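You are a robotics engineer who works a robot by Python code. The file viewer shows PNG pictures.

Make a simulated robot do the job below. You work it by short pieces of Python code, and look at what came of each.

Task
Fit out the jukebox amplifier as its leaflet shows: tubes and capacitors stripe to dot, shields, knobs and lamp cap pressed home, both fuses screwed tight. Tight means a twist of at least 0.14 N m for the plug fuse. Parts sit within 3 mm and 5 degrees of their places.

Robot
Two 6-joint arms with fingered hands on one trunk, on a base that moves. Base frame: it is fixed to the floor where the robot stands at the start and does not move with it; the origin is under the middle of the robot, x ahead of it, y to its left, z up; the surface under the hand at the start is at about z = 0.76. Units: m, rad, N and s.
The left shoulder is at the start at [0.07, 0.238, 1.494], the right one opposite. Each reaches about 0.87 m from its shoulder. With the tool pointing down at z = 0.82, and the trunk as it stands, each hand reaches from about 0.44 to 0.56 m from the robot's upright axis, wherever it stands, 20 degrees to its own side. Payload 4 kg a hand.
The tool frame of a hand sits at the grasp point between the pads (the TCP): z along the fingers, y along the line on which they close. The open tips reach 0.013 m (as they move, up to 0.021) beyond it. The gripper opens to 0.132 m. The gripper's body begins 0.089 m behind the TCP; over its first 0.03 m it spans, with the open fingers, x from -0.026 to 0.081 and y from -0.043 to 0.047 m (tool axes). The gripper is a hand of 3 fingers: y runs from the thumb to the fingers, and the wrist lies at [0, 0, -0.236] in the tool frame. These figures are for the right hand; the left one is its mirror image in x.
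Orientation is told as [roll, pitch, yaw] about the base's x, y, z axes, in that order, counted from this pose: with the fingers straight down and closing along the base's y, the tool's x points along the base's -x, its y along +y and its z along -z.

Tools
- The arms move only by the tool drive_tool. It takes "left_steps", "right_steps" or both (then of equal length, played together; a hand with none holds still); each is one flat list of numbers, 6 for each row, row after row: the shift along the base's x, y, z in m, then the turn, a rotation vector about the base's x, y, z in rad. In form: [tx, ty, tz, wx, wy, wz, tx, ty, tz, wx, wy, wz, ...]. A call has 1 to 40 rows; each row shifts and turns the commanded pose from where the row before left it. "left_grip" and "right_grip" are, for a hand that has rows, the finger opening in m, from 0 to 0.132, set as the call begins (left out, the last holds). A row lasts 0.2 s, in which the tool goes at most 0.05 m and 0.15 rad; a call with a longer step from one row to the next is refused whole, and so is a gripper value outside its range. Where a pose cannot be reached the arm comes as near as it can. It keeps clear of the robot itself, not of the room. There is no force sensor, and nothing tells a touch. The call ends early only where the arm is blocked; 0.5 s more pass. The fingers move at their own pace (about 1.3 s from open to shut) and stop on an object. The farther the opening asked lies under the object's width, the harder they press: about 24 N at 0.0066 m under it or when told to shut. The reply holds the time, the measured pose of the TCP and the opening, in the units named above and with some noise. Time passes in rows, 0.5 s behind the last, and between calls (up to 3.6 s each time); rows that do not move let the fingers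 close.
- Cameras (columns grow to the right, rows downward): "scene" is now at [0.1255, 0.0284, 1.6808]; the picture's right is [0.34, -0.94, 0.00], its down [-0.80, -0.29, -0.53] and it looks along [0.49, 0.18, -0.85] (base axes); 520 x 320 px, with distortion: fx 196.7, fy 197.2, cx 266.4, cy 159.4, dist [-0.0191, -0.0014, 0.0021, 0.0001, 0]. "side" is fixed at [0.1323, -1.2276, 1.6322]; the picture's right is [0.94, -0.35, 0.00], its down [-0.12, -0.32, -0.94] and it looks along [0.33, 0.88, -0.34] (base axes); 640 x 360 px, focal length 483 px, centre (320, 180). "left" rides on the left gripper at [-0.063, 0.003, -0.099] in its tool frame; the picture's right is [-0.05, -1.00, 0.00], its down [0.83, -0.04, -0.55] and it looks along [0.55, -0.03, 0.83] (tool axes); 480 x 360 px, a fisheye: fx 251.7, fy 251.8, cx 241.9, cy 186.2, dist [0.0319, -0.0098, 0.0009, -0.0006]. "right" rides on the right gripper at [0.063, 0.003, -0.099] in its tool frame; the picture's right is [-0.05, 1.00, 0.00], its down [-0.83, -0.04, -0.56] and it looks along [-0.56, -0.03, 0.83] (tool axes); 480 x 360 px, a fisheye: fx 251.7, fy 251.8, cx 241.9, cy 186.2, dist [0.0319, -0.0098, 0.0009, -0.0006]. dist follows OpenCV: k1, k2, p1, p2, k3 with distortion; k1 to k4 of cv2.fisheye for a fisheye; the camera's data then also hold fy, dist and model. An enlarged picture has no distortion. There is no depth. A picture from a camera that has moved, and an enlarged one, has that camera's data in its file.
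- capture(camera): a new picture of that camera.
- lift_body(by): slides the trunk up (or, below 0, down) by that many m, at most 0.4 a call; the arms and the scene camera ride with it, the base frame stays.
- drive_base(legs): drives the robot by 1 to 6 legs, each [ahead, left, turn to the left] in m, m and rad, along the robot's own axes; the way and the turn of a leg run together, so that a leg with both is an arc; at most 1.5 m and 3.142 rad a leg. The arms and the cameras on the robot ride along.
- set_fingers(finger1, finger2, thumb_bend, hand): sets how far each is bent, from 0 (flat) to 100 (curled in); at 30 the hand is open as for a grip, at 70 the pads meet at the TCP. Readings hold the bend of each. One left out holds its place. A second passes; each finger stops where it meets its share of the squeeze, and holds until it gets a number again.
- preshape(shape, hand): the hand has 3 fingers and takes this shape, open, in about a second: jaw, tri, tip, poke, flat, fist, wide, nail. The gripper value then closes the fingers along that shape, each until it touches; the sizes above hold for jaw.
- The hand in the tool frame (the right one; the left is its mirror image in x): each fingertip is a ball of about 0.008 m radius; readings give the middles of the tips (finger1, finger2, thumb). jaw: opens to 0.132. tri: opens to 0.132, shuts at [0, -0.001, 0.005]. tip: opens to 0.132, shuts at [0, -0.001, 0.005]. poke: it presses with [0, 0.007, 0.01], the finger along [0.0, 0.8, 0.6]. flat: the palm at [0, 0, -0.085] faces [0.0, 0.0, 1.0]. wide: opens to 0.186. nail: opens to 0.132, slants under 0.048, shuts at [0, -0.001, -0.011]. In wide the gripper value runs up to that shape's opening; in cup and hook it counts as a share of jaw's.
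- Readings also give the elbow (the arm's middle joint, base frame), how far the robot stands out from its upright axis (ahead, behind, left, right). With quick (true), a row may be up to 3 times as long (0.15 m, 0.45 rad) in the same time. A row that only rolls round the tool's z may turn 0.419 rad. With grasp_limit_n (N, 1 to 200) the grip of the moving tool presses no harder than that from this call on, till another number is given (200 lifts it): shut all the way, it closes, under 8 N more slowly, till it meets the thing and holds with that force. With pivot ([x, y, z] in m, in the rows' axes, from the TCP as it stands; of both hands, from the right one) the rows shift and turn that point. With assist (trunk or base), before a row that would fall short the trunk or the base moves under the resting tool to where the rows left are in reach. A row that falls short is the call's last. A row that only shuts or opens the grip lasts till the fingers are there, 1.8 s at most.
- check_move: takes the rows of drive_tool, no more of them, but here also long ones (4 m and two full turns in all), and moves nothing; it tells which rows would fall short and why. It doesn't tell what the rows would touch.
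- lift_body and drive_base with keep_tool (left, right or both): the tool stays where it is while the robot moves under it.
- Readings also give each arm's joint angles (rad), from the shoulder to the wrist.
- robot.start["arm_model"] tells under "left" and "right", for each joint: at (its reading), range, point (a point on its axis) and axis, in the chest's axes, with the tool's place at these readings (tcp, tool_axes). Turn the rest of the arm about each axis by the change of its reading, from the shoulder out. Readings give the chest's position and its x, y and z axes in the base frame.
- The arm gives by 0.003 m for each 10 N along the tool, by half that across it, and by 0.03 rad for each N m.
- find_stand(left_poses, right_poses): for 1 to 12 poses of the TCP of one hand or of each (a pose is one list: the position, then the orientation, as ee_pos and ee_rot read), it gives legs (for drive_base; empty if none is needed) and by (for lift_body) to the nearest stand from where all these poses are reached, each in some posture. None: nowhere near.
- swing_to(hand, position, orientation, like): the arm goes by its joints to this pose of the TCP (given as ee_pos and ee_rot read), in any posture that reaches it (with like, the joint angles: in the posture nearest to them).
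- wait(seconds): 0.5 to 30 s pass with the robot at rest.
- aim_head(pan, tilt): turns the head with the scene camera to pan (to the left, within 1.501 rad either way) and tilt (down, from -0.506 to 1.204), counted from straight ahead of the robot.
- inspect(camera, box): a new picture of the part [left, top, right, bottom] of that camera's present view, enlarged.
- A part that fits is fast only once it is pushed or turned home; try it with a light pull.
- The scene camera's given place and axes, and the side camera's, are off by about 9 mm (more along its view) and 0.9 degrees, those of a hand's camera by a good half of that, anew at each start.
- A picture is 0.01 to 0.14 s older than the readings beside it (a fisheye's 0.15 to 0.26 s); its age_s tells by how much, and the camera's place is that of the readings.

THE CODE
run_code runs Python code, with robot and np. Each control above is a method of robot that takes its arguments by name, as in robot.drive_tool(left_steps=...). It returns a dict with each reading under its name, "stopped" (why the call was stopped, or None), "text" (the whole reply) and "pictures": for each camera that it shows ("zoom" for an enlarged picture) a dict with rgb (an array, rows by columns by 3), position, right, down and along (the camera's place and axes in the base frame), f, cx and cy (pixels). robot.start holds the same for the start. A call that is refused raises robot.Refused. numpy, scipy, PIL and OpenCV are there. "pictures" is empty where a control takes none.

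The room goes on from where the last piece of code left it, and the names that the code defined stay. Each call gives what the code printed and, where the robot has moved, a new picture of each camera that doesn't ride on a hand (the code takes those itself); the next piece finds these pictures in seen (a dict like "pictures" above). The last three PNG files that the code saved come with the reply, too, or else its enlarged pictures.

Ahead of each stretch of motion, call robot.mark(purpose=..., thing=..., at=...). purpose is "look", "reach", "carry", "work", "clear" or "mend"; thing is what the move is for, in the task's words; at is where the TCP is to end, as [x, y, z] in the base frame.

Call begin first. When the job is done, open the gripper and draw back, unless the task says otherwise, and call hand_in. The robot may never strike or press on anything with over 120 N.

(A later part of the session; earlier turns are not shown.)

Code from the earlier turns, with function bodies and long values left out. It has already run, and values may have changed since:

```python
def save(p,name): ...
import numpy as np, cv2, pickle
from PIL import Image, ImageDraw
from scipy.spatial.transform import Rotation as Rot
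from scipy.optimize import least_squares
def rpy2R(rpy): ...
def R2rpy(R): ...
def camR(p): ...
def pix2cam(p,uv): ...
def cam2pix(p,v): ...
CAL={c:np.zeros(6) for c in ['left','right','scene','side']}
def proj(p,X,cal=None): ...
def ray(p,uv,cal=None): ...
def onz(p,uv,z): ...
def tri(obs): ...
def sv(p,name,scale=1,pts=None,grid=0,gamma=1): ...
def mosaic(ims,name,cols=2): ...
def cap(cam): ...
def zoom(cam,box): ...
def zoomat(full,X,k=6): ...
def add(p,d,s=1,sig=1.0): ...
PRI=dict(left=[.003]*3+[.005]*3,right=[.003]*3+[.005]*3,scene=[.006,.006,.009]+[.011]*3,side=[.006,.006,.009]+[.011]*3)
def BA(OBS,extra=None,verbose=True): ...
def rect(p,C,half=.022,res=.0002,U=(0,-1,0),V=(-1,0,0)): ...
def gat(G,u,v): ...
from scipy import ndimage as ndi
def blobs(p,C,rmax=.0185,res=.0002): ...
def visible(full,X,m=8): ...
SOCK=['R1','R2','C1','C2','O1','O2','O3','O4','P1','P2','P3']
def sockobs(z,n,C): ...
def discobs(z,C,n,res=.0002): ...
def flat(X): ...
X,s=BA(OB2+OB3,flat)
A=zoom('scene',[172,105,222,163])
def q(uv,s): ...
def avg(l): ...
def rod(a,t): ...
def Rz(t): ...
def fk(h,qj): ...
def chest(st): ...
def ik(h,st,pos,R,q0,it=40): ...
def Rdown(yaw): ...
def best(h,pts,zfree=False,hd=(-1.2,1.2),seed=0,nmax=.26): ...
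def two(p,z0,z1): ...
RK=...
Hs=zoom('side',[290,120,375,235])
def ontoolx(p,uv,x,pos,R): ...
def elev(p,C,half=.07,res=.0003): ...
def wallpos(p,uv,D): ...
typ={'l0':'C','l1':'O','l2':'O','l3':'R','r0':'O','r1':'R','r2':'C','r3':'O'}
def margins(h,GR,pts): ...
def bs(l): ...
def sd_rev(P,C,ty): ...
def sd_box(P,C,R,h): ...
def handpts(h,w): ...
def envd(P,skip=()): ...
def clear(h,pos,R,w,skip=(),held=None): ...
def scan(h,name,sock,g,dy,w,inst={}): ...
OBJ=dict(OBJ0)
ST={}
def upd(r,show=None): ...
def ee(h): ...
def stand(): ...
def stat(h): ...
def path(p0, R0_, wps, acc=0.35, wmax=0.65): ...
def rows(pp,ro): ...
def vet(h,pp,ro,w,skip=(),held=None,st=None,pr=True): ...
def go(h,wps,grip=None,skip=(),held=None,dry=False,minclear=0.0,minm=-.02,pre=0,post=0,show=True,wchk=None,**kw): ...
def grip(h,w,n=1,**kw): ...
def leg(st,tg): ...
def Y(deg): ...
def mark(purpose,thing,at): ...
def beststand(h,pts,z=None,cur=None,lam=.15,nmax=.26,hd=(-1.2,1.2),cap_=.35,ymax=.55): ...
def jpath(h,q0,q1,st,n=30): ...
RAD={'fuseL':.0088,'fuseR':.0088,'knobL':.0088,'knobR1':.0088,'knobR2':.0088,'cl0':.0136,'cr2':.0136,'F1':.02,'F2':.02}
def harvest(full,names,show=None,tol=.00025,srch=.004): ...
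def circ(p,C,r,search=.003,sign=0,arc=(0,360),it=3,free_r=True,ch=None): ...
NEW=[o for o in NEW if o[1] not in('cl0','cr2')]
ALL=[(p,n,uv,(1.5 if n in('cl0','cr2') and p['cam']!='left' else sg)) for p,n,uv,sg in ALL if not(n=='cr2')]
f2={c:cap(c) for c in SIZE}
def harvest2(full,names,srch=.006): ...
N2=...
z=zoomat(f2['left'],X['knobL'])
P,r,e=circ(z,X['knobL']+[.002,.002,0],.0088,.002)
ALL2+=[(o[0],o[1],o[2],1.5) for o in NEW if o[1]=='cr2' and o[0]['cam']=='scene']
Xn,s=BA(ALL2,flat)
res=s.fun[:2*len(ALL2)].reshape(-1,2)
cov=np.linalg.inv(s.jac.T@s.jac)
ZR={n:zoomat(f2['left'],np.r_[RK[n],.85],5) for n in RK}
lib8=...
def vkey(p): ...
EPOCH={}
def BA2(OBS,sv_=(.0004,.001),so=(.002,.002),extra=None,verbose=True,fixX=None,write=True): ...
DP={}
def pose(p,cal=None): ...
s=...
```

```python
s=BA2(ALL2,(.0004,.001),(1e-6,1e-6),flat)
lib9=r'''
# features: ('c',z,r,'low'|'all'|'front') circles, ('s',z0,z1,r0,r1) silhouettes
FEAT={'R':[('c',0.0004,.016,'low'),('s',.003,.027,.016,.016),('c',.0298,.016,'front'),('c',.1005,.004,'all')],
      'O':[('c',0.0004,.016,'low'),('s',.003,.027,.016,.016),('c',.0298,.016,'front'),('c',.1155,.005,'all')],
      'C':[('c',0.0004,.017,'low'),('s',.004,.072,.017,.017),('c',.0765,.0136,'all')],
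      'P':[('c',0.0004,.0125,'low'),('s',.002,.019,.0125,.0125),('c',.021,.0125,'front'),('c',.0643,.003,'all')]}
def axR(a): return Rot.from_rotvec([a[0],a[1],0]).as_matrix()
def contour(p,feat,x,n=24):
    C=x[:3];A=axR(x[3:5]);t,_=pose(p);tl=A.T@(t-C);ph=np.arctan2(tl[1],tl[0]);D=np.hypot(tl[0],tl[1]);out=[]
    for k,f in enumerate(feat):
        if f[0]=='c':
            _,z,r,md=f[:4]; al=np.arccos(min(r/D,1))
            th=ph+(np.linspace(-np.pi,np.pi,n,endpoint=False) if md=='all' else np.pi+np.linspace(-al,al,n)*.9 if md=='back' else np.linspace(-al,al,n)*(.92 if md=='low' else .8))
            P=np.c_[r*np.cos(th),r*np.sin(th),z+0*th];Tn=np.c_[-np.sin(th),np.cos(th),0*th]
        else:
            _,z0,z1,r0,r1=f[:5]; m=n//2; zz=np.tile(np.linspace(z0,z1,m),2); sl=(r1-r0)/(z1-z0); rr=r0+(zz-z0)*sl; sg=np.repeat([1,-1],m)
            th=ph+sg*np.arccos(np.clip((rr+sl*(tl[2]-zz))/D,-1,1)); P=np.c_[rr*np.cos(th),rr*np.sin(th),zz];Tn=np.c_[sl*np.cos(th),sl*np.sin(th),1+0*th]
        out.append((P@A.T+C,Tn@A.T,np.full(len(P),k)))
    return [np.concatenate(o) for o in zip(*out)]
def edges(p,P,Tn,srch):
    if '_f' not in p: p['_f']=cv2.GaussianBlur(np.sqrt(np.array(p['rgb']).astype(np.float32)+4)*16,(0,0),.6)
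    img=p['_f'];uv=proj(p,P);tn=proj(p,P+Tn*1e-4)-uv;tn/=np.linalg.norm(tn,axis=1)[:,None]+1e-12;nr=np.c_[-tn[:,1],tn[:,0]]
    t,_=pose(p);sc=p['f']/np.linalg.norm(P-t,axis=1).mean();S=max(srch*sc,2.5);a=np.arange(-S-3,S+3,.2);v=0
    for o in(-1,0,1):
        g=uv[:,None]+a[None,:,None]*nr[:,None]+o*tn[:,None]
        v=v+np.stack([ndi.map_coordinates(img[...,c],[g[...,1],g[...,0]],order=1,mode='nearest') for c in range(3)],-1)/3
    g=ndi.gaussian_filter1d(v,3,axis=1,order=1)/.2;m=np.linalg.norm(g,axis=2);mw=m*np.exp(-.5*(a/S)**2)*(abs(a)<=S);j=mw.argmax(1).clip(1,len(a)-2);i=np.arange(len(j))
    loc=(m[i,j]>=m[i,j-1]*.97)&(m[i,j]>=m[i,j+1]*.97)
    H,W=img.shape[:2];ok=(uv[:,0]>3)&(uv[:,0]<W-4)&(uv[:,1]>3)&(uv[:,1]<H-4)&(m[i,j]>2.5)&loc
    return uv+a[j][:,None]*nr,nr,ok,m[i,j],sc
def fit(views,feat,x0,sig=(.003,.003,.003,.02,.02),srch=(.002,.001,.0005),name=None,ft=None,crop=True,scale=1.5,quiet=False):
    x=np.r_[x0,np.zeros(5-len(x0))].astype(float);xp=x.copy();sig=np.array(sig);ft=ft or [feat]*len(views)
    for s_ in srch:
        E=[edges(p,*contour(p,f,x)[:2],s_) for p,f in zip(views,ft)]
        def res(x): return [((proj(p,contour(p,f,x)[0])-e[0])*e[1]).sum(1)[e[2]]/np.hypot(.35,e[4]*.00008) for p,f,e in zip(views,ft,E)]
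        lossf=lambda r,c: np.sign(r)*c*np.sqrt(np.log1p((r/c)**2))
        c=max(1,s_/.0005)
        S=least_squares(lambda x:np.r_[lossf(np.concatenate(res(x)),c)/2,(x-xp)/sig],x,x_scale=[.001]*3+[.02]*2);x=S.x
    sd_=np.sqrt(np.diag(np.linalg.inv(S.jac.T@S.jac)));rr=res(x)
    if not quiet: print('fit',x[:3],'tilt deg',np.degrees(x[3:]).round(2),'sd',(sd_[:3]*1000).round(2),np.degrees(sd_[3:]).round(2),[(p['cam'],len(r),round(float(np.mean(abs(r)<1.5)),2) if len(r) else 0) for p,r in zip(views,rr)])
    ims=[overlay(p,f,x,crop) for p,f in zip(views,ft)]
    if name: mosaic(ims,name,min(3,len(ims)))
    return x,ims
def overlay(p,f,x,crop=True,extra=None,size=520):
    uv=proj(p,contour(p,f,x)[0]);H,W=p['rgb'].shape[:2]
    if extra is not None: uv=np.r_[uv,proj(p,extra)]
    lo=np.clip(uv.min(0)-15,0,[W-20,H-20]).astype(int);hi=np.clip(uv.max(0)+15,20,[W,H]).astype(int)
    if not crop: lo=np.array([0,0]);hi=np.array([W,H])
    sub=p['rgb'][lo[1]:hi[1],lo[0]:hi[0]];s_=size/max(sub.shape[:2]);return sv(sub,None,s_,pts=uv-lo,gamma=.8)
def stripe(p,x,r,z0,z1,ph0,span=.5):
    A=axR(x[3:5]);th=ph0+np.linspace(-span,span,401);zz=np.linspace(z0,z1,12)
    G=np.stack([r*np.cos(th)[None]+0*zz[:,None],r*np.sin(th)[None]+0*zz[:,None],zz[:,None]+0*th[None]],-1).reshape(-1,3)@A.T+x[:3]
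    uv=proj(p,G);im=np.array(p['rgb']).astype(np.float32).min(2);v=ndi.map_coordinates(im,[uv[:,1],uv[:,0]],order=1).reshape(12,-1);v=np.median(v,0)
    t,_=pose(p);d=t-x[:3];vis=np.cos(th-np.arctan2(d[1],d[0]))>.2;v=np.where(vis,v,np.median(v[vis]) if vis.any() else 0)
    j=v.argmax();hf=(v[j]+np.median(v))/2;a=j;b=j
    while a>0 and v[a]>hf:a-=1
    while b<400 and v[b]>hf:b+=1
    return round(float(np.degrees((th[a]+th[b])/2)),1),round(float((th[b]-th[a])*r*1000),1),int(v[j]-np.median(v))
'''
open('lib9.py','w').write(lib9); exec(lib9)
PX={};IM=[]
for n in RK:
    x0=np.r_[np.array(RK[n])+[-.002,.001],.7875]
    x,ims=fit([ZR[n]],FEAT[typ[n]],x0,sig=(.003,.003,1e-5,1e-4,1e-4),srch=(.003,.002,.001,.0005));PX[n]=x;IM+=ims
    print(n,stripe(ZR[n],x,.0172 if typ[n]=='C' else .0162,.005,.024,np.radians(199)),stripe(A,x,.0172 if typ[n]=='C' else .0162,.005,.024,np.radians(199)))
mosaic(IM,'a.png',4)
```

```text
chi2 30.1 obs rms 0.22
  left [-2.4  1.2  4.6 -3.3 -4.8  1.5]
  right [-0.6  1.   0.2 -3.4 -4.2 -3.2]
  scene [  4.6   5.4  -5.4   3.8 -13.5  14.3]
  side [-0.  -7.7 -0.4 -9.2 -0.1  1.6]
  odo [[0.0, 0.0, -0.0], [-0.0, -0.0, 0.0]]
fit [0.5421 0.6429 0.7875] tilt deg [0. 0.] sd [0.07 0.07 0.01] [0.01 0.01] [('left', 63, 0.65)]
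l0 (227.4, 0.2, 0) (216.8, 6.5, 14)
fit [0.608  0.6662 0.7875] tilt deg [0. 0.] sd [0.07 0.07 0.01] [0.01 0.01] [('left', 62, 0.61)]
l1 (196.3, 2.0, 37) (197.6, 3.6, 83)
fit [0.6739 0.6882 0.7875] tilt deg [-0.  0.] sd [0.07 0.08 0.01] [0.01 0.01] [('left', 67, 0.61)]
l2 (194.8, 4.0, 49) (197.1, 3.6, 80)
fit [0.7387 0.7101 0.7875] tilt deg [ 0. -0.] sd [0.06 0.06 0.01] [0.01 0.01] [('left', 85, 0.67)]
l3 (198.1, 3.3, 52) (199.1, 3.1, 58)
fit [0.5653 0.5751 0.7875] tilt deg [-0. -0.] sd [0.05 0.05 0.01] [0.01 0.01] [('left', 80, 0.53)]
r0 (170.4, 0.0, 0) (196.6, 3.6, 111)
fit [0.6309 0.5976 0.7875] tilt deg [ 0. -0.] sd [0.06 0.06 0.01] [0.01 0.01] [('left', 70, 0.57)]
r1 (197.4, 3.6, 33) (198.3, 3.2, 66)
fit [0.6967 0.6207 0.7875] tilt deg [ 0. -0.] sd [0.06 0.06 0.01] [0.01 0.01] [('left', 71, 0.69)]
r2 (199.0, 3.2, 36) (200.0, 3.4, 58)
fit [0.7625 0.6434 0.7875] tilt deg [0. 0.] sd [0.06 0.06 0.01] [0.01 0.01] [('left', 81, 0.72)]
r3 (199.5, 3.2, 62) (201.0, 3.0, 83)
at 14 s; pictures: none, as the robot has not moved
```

View /workdir/runs/start0/a.png

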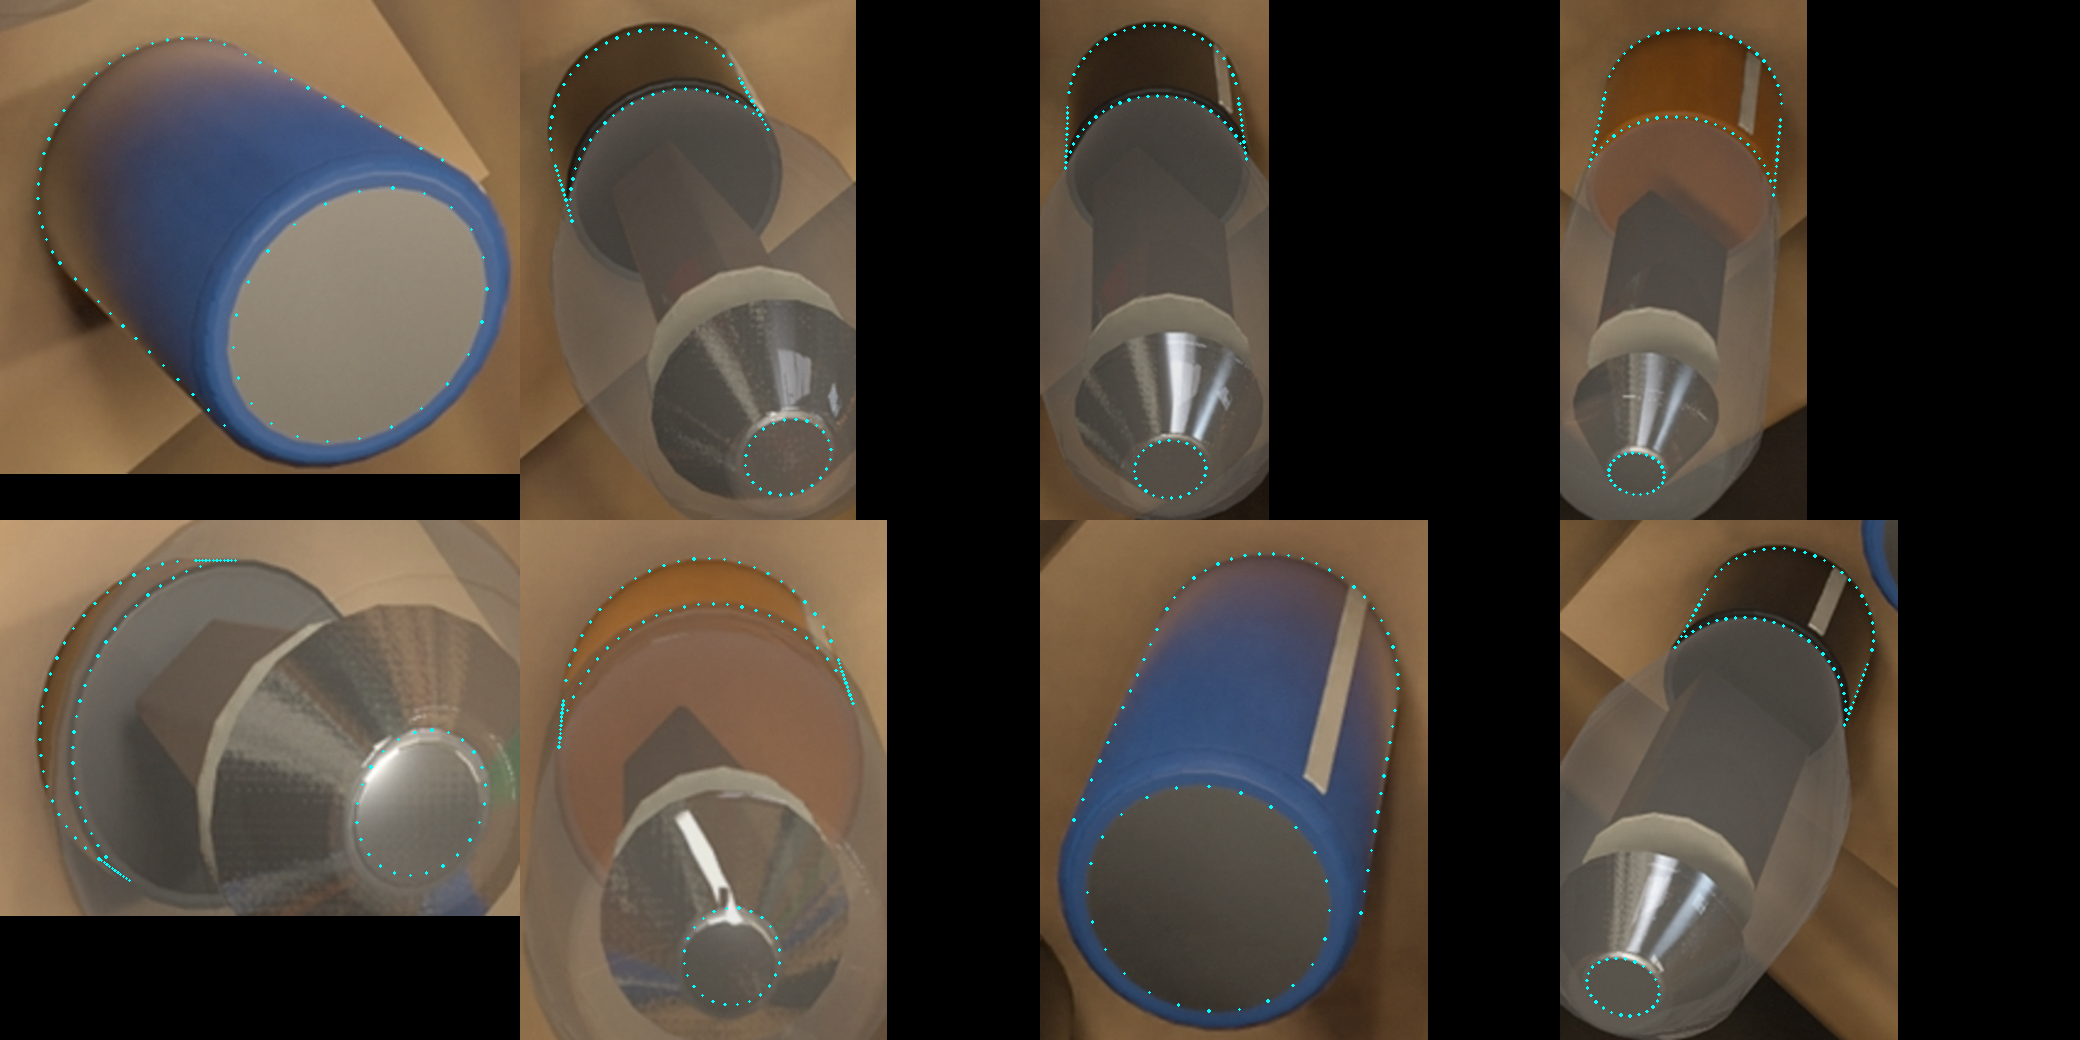

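```python
for n in RK: OBJ[n]=(typ[n],PX[n][:3].copy())
for n in SOCK: OBJ['s'+n]=(OBJ['s'+n][0],np.r_[X[n][:2],X[n][2]-.016])
GY=-118
def tcp_for(C,g,yaw,off=(0,.001)): 
    return np.array(C[:3])+[0,0,g]-Y(yaw)@[off[0],off[1],0]
pg=tcp_for(PX['r1'],.090,GY)
mark('reach','first rectifier tube',pg)
r=go('left',[(pg+[0,0,.05],Y(GY),.12)],grip=.048)
f3={c:cap(c) for c in ['left','side','scene']}
p,R=ee('left');H=handpts('left',.048);HP=p+H[:45,:3]@R.T
sv(f3['left'],'a.png',2,pts=proj(f3['left'],HP))
z=zoomat(f3['side'],p+[0,0,.02]);sv(z,'b.png',2,pts=proj(z,HP),gamma=.8)
z=zoomat(f3['scene'],p+[0,0,.0]);sv(z,'c.png',2,pts=proj(z,HP),gamma=.8)
```

```text
rows 6 margins [1.1  0.33 0.62 1.82 0.58 2.73] clear 25.5 mm r1 row 6
t 15.9 left [0.6261 0.5955 0.9306] [   0.11    0.11 -118.09] w 0.053 q [ 0.01  0.81  0.    1.14  0.86 -1.28 -0.23] stand [-0.0153  0.3126 -0.578   1.4938]
   tips [[-0.0123, 0.0332, 0.0065], [0.0123, 0.0327, 0.0061], [-0.0001, -0.0382, 0.0054]] [55.0, 55.0, 53.0]
   err mm [-3.9 -2.6  3.1] rot deg [ 0.05 -0.16 -0.09]
at 16 s; pictures: scene, side, a.png, b.png, c.png
```

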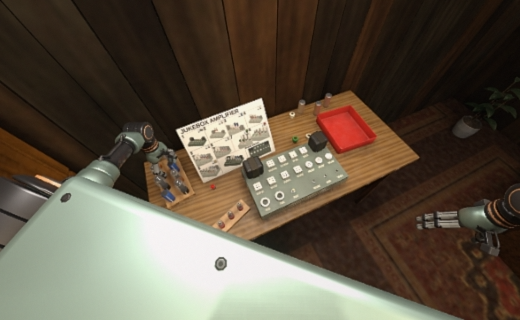

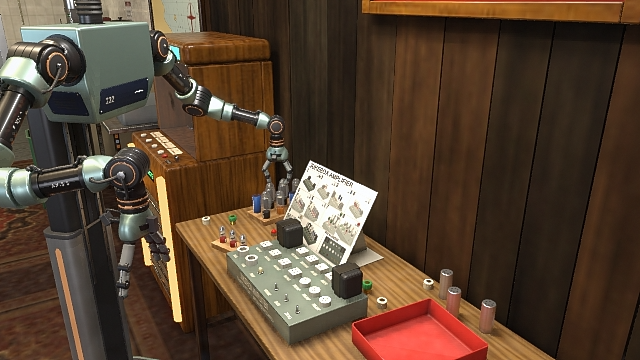

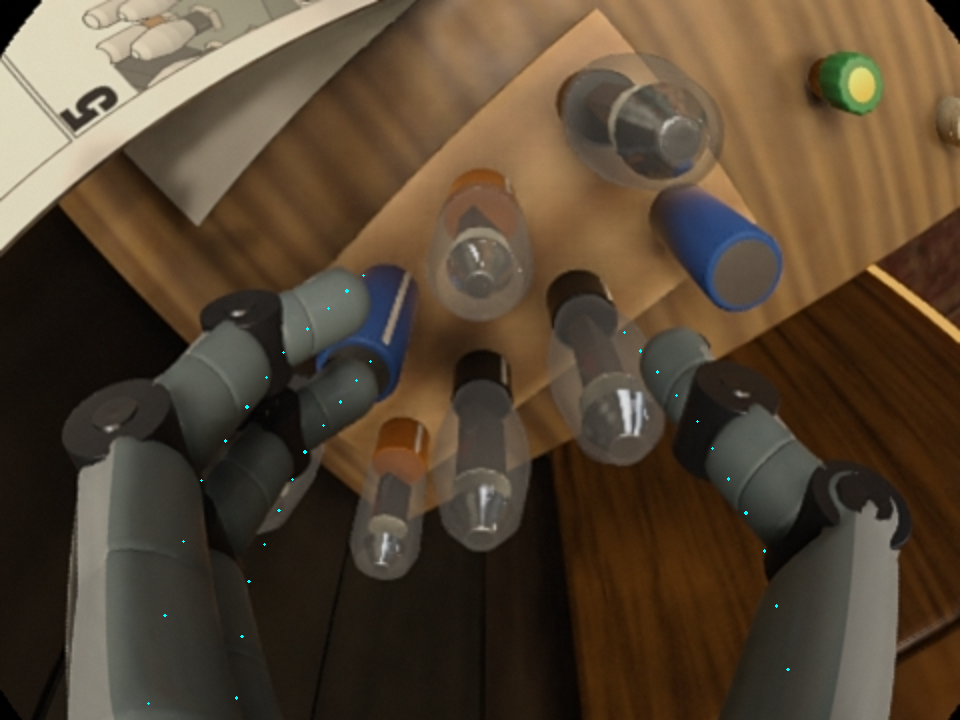

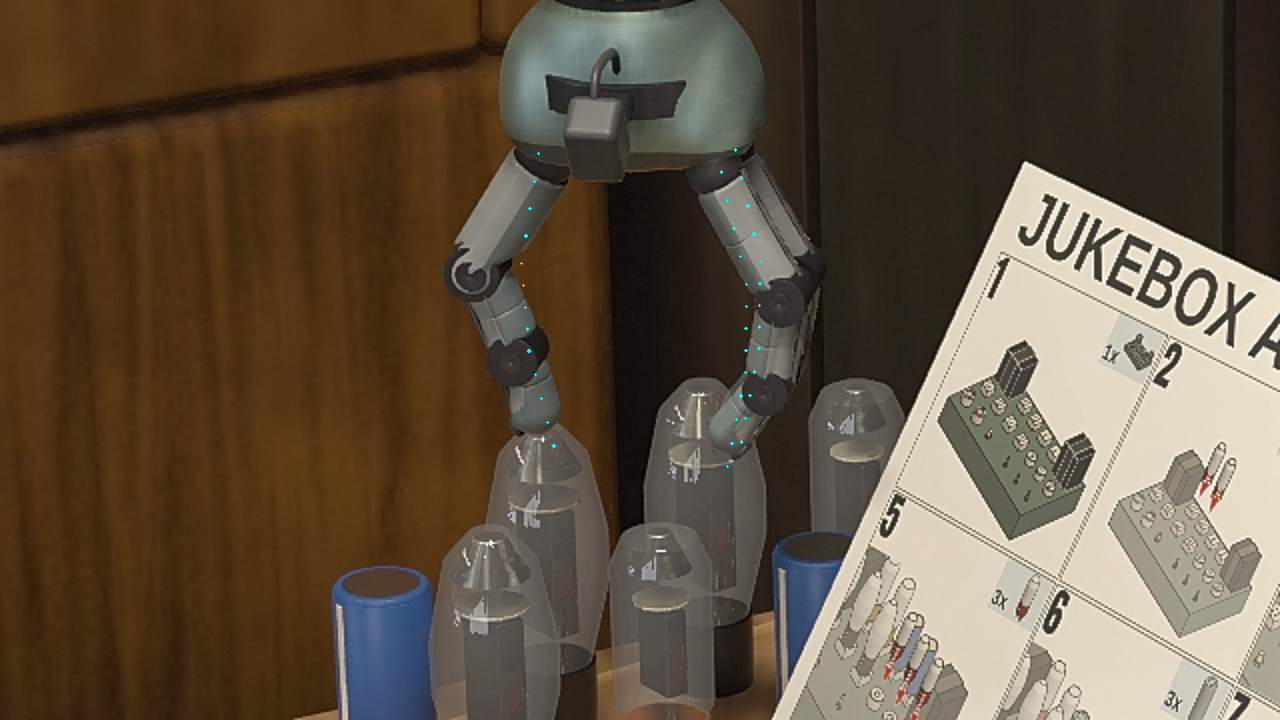

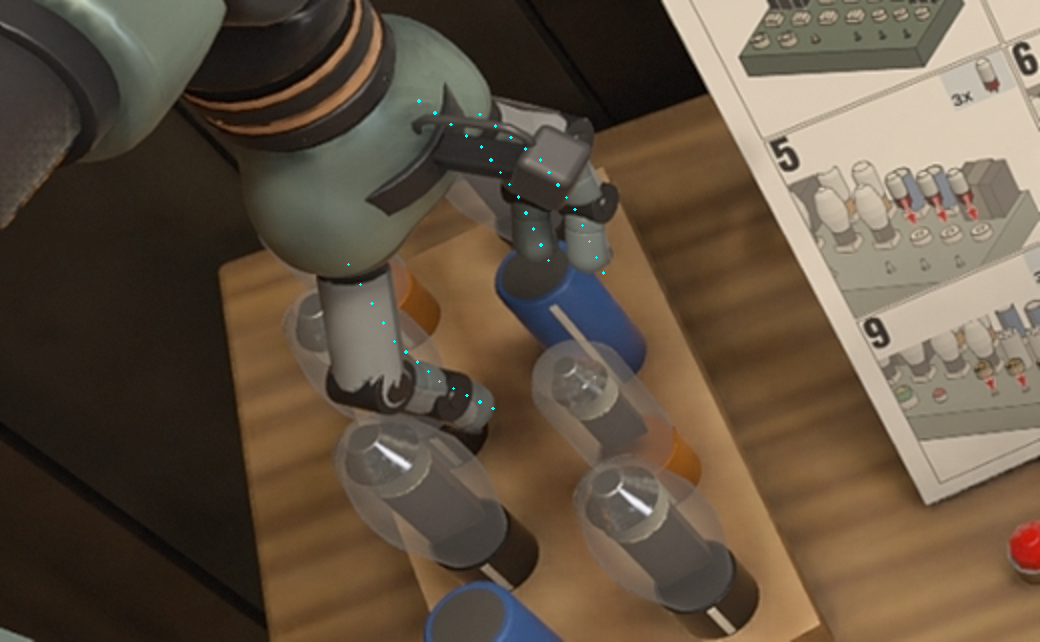

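```python
MNT_t=np.array([-.0628,.003,-.0995]);
def tool_from_cam(f):
    h=f['cam'];Rc=camR(f);R=Rc@MR[h].T;return np.array(f['position'])-R@MT[h],R
MT={};MR={}
f4=cap('left');print(f3['left']['position'],f4['position'],f4['age_s'])
zs_=zoomat(f3['side'],p+[0,0,.02]); 
zz=zoomat(cap('side'),p+[0,0,.02]); sv(zz,'a.png',2)
p,R=ee('left')
for n,uv,x in [('f base',(714,172),-.014),('f pip',(782,302),-.023),('f dip',(765,396),-.022),('f tip',(732,432),-.012),('t base',(540,165),0),('t pip',(470,277),-.012),('t dip',(510,362),-.011),('t tip',(537,410),0)]:
    print(n,ontoolx(zs_,q(uv,2),x,p,R))
for n,uv,x in [('f pip',(113,413),-.023),('f dip',(236,314),-.022),('f tip',(333,303),-.012),('t pip',(858,493),-.012),('t dip',(740,393),-.011),('t tip',(675,362),0)]:
    print(n,ontoolx(f3['left'],q(uv,2),x,p,R))
print(robot.check_move(left_steps=[0.]*6)['text'])
```

```text
[0.5995 0.5393 1.0293] [0.5995 0.5393 1.0293] 0.218
f base [-0.014   0.0311 -0.0954]
f pip [-0.023   0.0551 -0.053 ]
f dip [-0.022   0.0481 -0.0183]
f tip [-0.012   0.0341 -0.0007]
t base [ 0.     -0.0325 -0.0908]
t pip [-0.012  -0.0558 -0.0534]
t dip [-0.011  -0.0433 -0.0225]
t tip [ 0.     -0.0373 -0.001 ]
f pip [-0.023   0.0501 -0.0557]
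f dip [-0.022   0.0445 -0.0276]
f tip [-0.012   0.0352 -0.0031]
t pip [-0.012  -0.0528 -0.0549]
t dip [-0.011  -0.0427 -0.0284]
t tip [ 0.     -0.0415 -0.0011]
every row is in reach
left fingertips at the last pose, as now bent (base frame): [[0.653, 0.571, 0.922], [0.664, 0.592, 0.922], [0.595, 0.614, 0.923]]
at 16 s; pictures: scene, side, a.png
```

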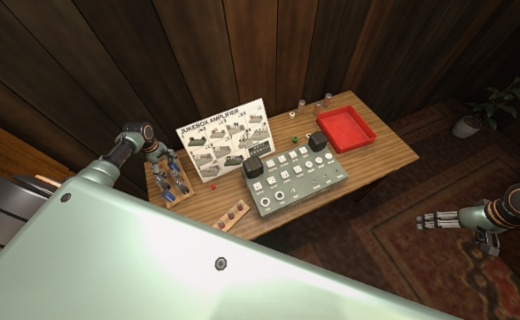

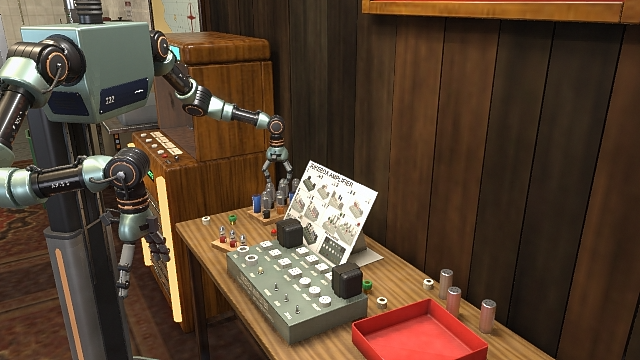

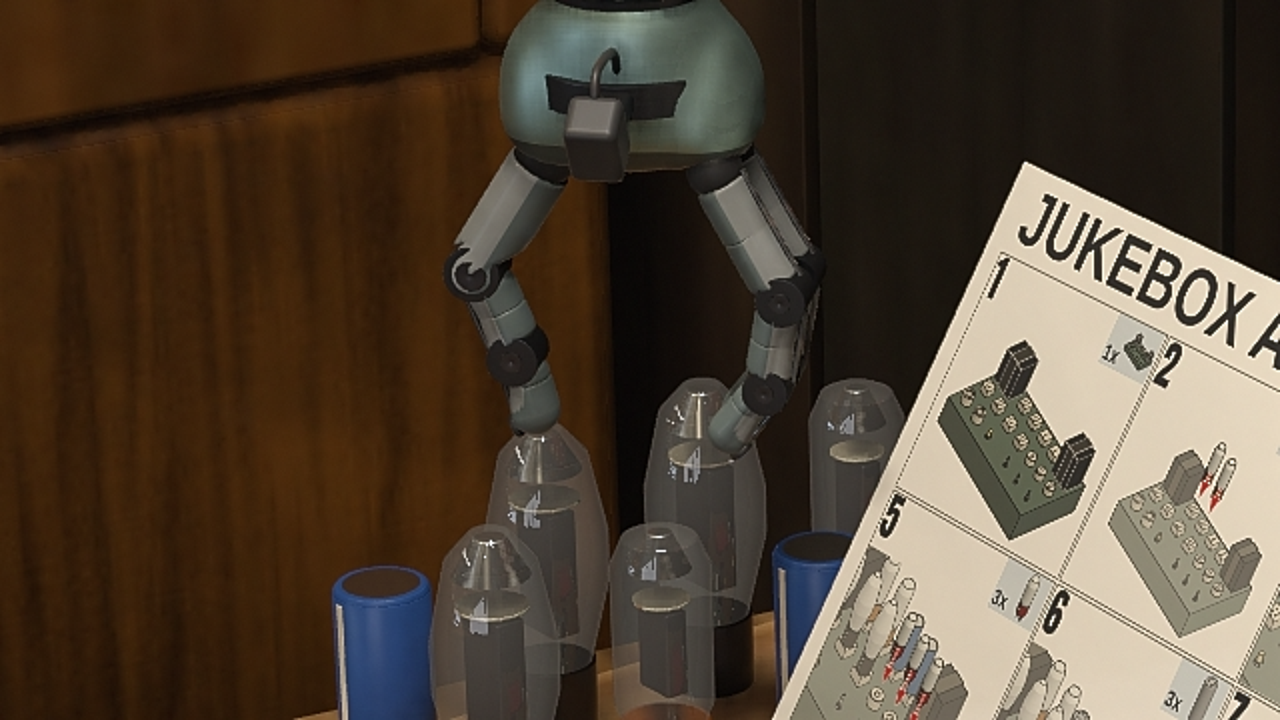

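```python
r=upd(robot.wait(seconds=.6),'left')
f4={c:cap(c) for c in ['left','side','scene']};print(f4['left']['position'])
def wristaxis(h,rd):
    qj=np.array(rd[h+'_joint angles']);t,R,P,Ax=fk(h,qj);Rc=np.array(rd['chest axes']).T
    p=np.array(rd[h+'_ee_pos']);Rt=rpy2R(rd[h+'_ee_rot']);return p+Rt@[0,0,-.2363],Rc@Ax[5],np.array(rd['chest position'])+Rc@P[5]
ims=[]
for rd,h,z in [(robot.start,'right',Hs),(ST,'left',None)]:
    W,a,W2=wristaxis(h,rd);print(W,a,W2)
    if z is None: z=zoomat(f4['side'],W)
    sg=np.sign(a@(pose(z)[0]-W));pts=[W+sg*a*d for d in np.arange(.02,.0601,.01)]
    U=np.cross([0,0,1],sg*a)
    ims.append(sv(z,None,1.6,pts=proj(z,pts)))
    im,_=rect(z,W+sg*a*.04,.045,.00015,U,(0,0,-1));ims.append(sv(im,None,1,pts=[(300,300)],grid=40))
mosaic(ims,'a.png',2)
```

```text
t 16.5 left [0.6261 0.5955 0.9305] [   0.11    0.11 -118.09] w 0.0457 q [ 0.01  0.81  0.    1.14  0.86 -1.28 -0.23] stand [-0.0153  0.3126 -0.578   1.4938]
   tips [[-0.0122, 0.0306, 0.0049], [0.0116, 0.0299, 0.005], [-0.0003, -0.0331, 0.0037]] [56.0, 56.0, 56.0]
[0.5995 0.5392 1.0291]
[0.6238 0.     1.2747] [ 0.3912 -0.9203 -0.0009] [ 0.6195 -0.0022  1.2789]
[0.6255 0.5953 1.1668] [-0.2559 -0.9666 -0.0015] [0.6229 0.5956 1.169 ]
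at 16 s; pictures: scene, side
```

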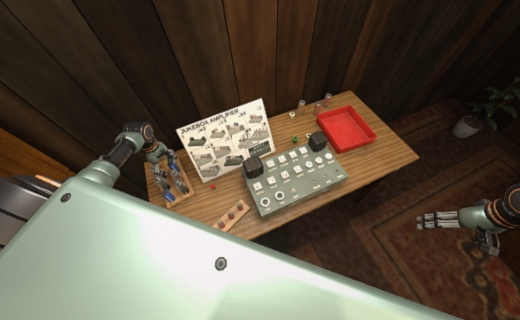

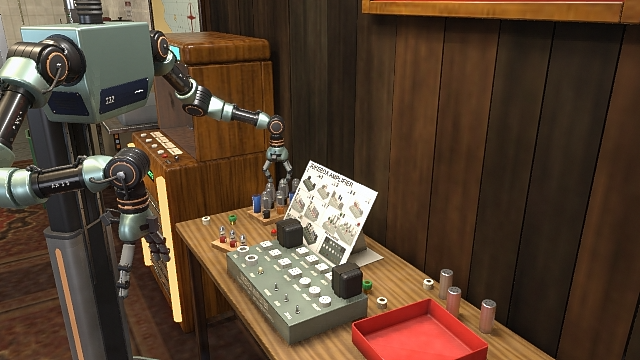

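View /workdir/runs/start0/a.png

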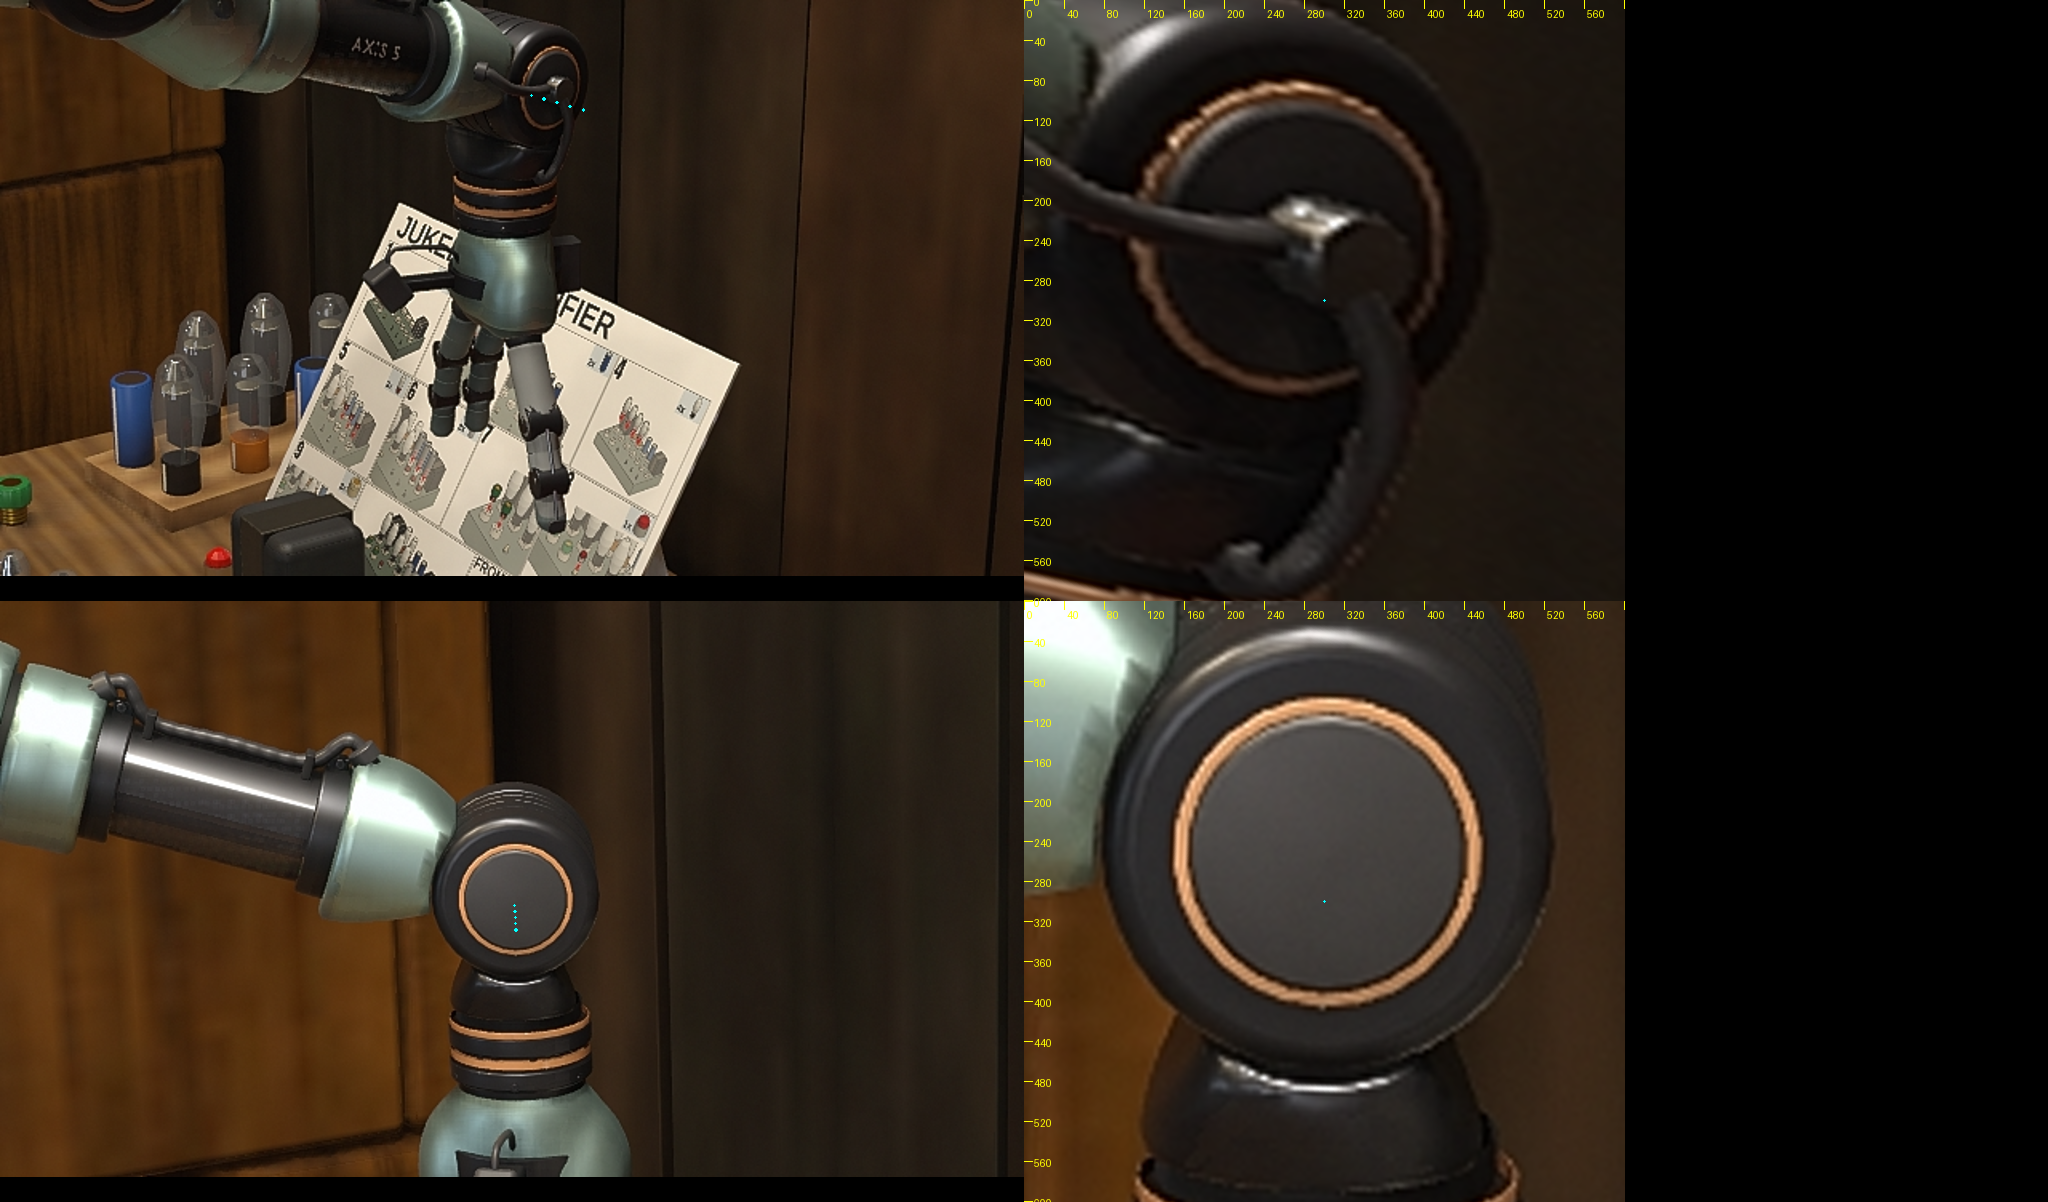

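```python
HUB=[];FIX={}
for k,(rd,h,z,uv) in enumerate([(robot.start,'right',Hs,(268,237)),(ST,'left',zoomat(f4['side'],wristaxis('left',ST)[0]),(303,251))]):
    W,a,W2=wristaxis(h,rd);sg=np.sign(a@(pose(z)[0]-W));U=np.cross([0,0,1],sg*a)
    im,G=rect(z,W+sg*a*.04,.045,.00015,U,(0,0,-1));P=gat(G,*uv);n='hub%d'%k
    FIX[n]=W+sg*a*.0352;X[n]=FIX[n].copy();HUB.append((z,n,proj(z,P)[0],.5))
def flat2(Xd): return np.r_[flat(Xd),np.concatenate([(Xd[n]-FIX[n])/.0007 for n in FIX if n in Xd])]
for c in ['left','scene']: EPOCH[vkey(f4[c])]=1
N4=harvest2(f4['left'],['fuseL','cl0'],.003)
ALL2+=N4+HUB
s=BA2(ALL2,(.0004,.001),(1e-6,1e-6),flat2,2)
for n in X:
    if n[-1]!='d':print(n,X[n],(X[n]-FIX[n])*1000 if n in FIX else '')
def ballpts(p,C,r=.008):
    t,_=pose(p);d=C-t;d/=np.linalg.norm(d);u=np.cross(d,[.3,.2,1]);u/=np.linalg.norm(u);v=np.cross(d,u);th=np.linspace(0,2*np.pi,24,endpoint=False)
    return C+r*(np.cos(th)[:,None]*u+np.sin(th)[:,None]*v)
p,R=ee('left');tips=p+np.array(ST['left_fingertips'])@R.T;ims=[]
for c,C,k in [('left',tips[0],4),('left',tips[2],4),('side',p,6)]:
    z=zoomat(f4[c],C,k);I=sv(z,None,1.5 if c=='left' else 3,pts=proj(z,np.concatenate([ballpts(z,t) for t in tips])),gamma=.7)
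    ims.append(I if c=='left' else I.crop((600,200,1320,920)))
mosaic(ims,'b.png',3)
```

```text
left fuseL True [ 0.49 -1.03] 8.95 0.05
left cl0 True [ 0.07 -0.74] 13.93 0.05
chi2 38.5 obs rms 0.23
  left [-1.9 -1.1 10.1 -0.9 -5.6  1. ]
  right [-0.8 -2.5  5.4 -3.4 -4.3 -3.4]
  scene [  4.9   8.8  -0.4   3.8 -13.7  14.4]
  side [ 0.  -1.   1.6 -8.8 -0.3  1.4]
  odo [[0.0, 0.0, 0.0], [-0.0, -0.0, -0.0]]
   left 0 [ 0.13  0.38  0.38  0.71 -0.43  0.55]
   left 0 [ 0.01 -0.07 -0.56 -0.05 -0.01 -0.47]
   left 1 [-0.02  0.11  0.04  0.2   0.3  -0.34]
   left 1 [-0.15 -0.43 -0.04 -0.57  0.21  0.15]
   right 0 [ 0.07 -0.16 -0.07 -0.56 -0.43 -0.24]
   right 0 [-0.07  0.15  0.01  0.33  0.3   0.26]
   scene 1 [-0.   -0.    0.01 -0.07 -0.02  0.01]
   scene 0 [ 0.    0.01 -0.01  0.04  0.02  0.05]
   scene 0 [-0.01 -0.01 -0.    0.02  0.04 -0.06]
   side 0 [ 0.  0.  0. -0.  0. -0.]
C1 [0.6023 0.0184 0.8462] 
C2 [ 0.6134 -0.0406  0.8462] 
F1 [0.3926 0.2129 0.8498] 
F2 [0.4056 0.1441 0.8498] 
O1 [0.4761 0.2286 0.8462] 
O2 [0.4891 0.1598 0.8462] 
O3 [0.502  0.0909 0.8462] 
O4 [0.515  0.0222 0.8462] 
P1 [ 0.5279 -0.0394  0.8462] 
P2 [ 0.5385 -0.0955  0.8462] 
P3 [ 0.5491 -0.1515  0.8462] 
R1 [0.579  0.1413 0.8462] 
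R2 [0.5907 0.0793 0.8463] 
fuseL [0.4283 0.6044 0.7949] 
fuseR [ 0.7323 -0.0436  0.7953] 
knobL [0.3264 0.6515 0.7833] 
knobR1 [ 0.741  -0.1293  0.7833] 
knobR2 [ 0.9299 -0.0897  0.7833] 
cl0 [0.5419 0.6441 0.8556] 
cr2 [0.6981 0.6224 0.8536] 
hub0 [ 0.6377 -0.0322  1.2754] [0.0468 0.1359 0.7502]
hub1 [0.6166 0.5612 1.1666] [ 0.1695 -0.0851 -0.1569]
at 16 s; pictures: none, as the robot has not moved
```

View /workdir/runs/start0/b.png

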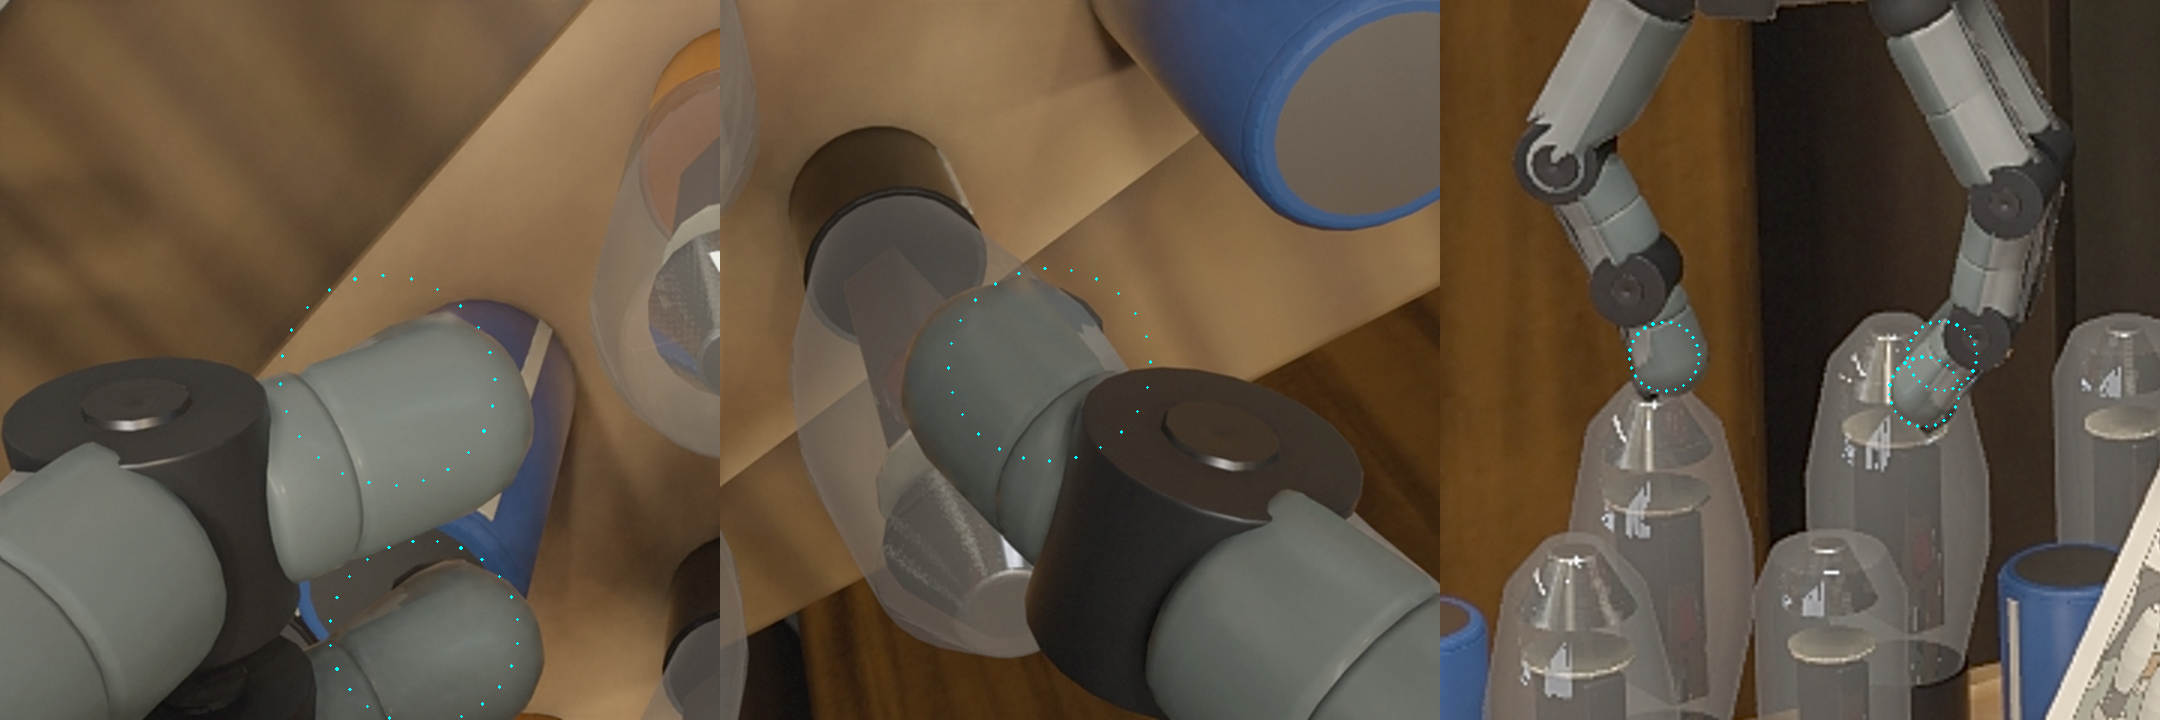

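```python
p,R=ee('left');ims=[];ZH={}
ZH['side']=zoomat(f4['side'],p+[0,0,.03]);ZH['scene']=zoomat(f4['scene'],p+[0,0,.03])
HB={'fp':(-.024,.053,-.049),'fd':(-.023,.044,-.017),'tp':(-.012,-.054,-.049),'td':(-.011,-.040,-.019)}
for n,c in HB.items():
    C=p+R@c
    for cam in ['left','side','scene']:
        z=zoomat(f4['left'],C,4) if cam=='left' else ZH[cam]; ZH[n,cam]=z
        im,G=rect(z,C,.018,.0001,-R[:,1],R[:,2]);I=sv(im,None,1,grid=40,gamma=.55,pts=[(180,180)]);ImageDraw.Draw(I).text((300,340),n+cam,fill=(255,255,0));ims.append(I)
mosaic(ims,'a.png',6)
```

```text
at 16 s; pictures: none, as the robot has not moved
```

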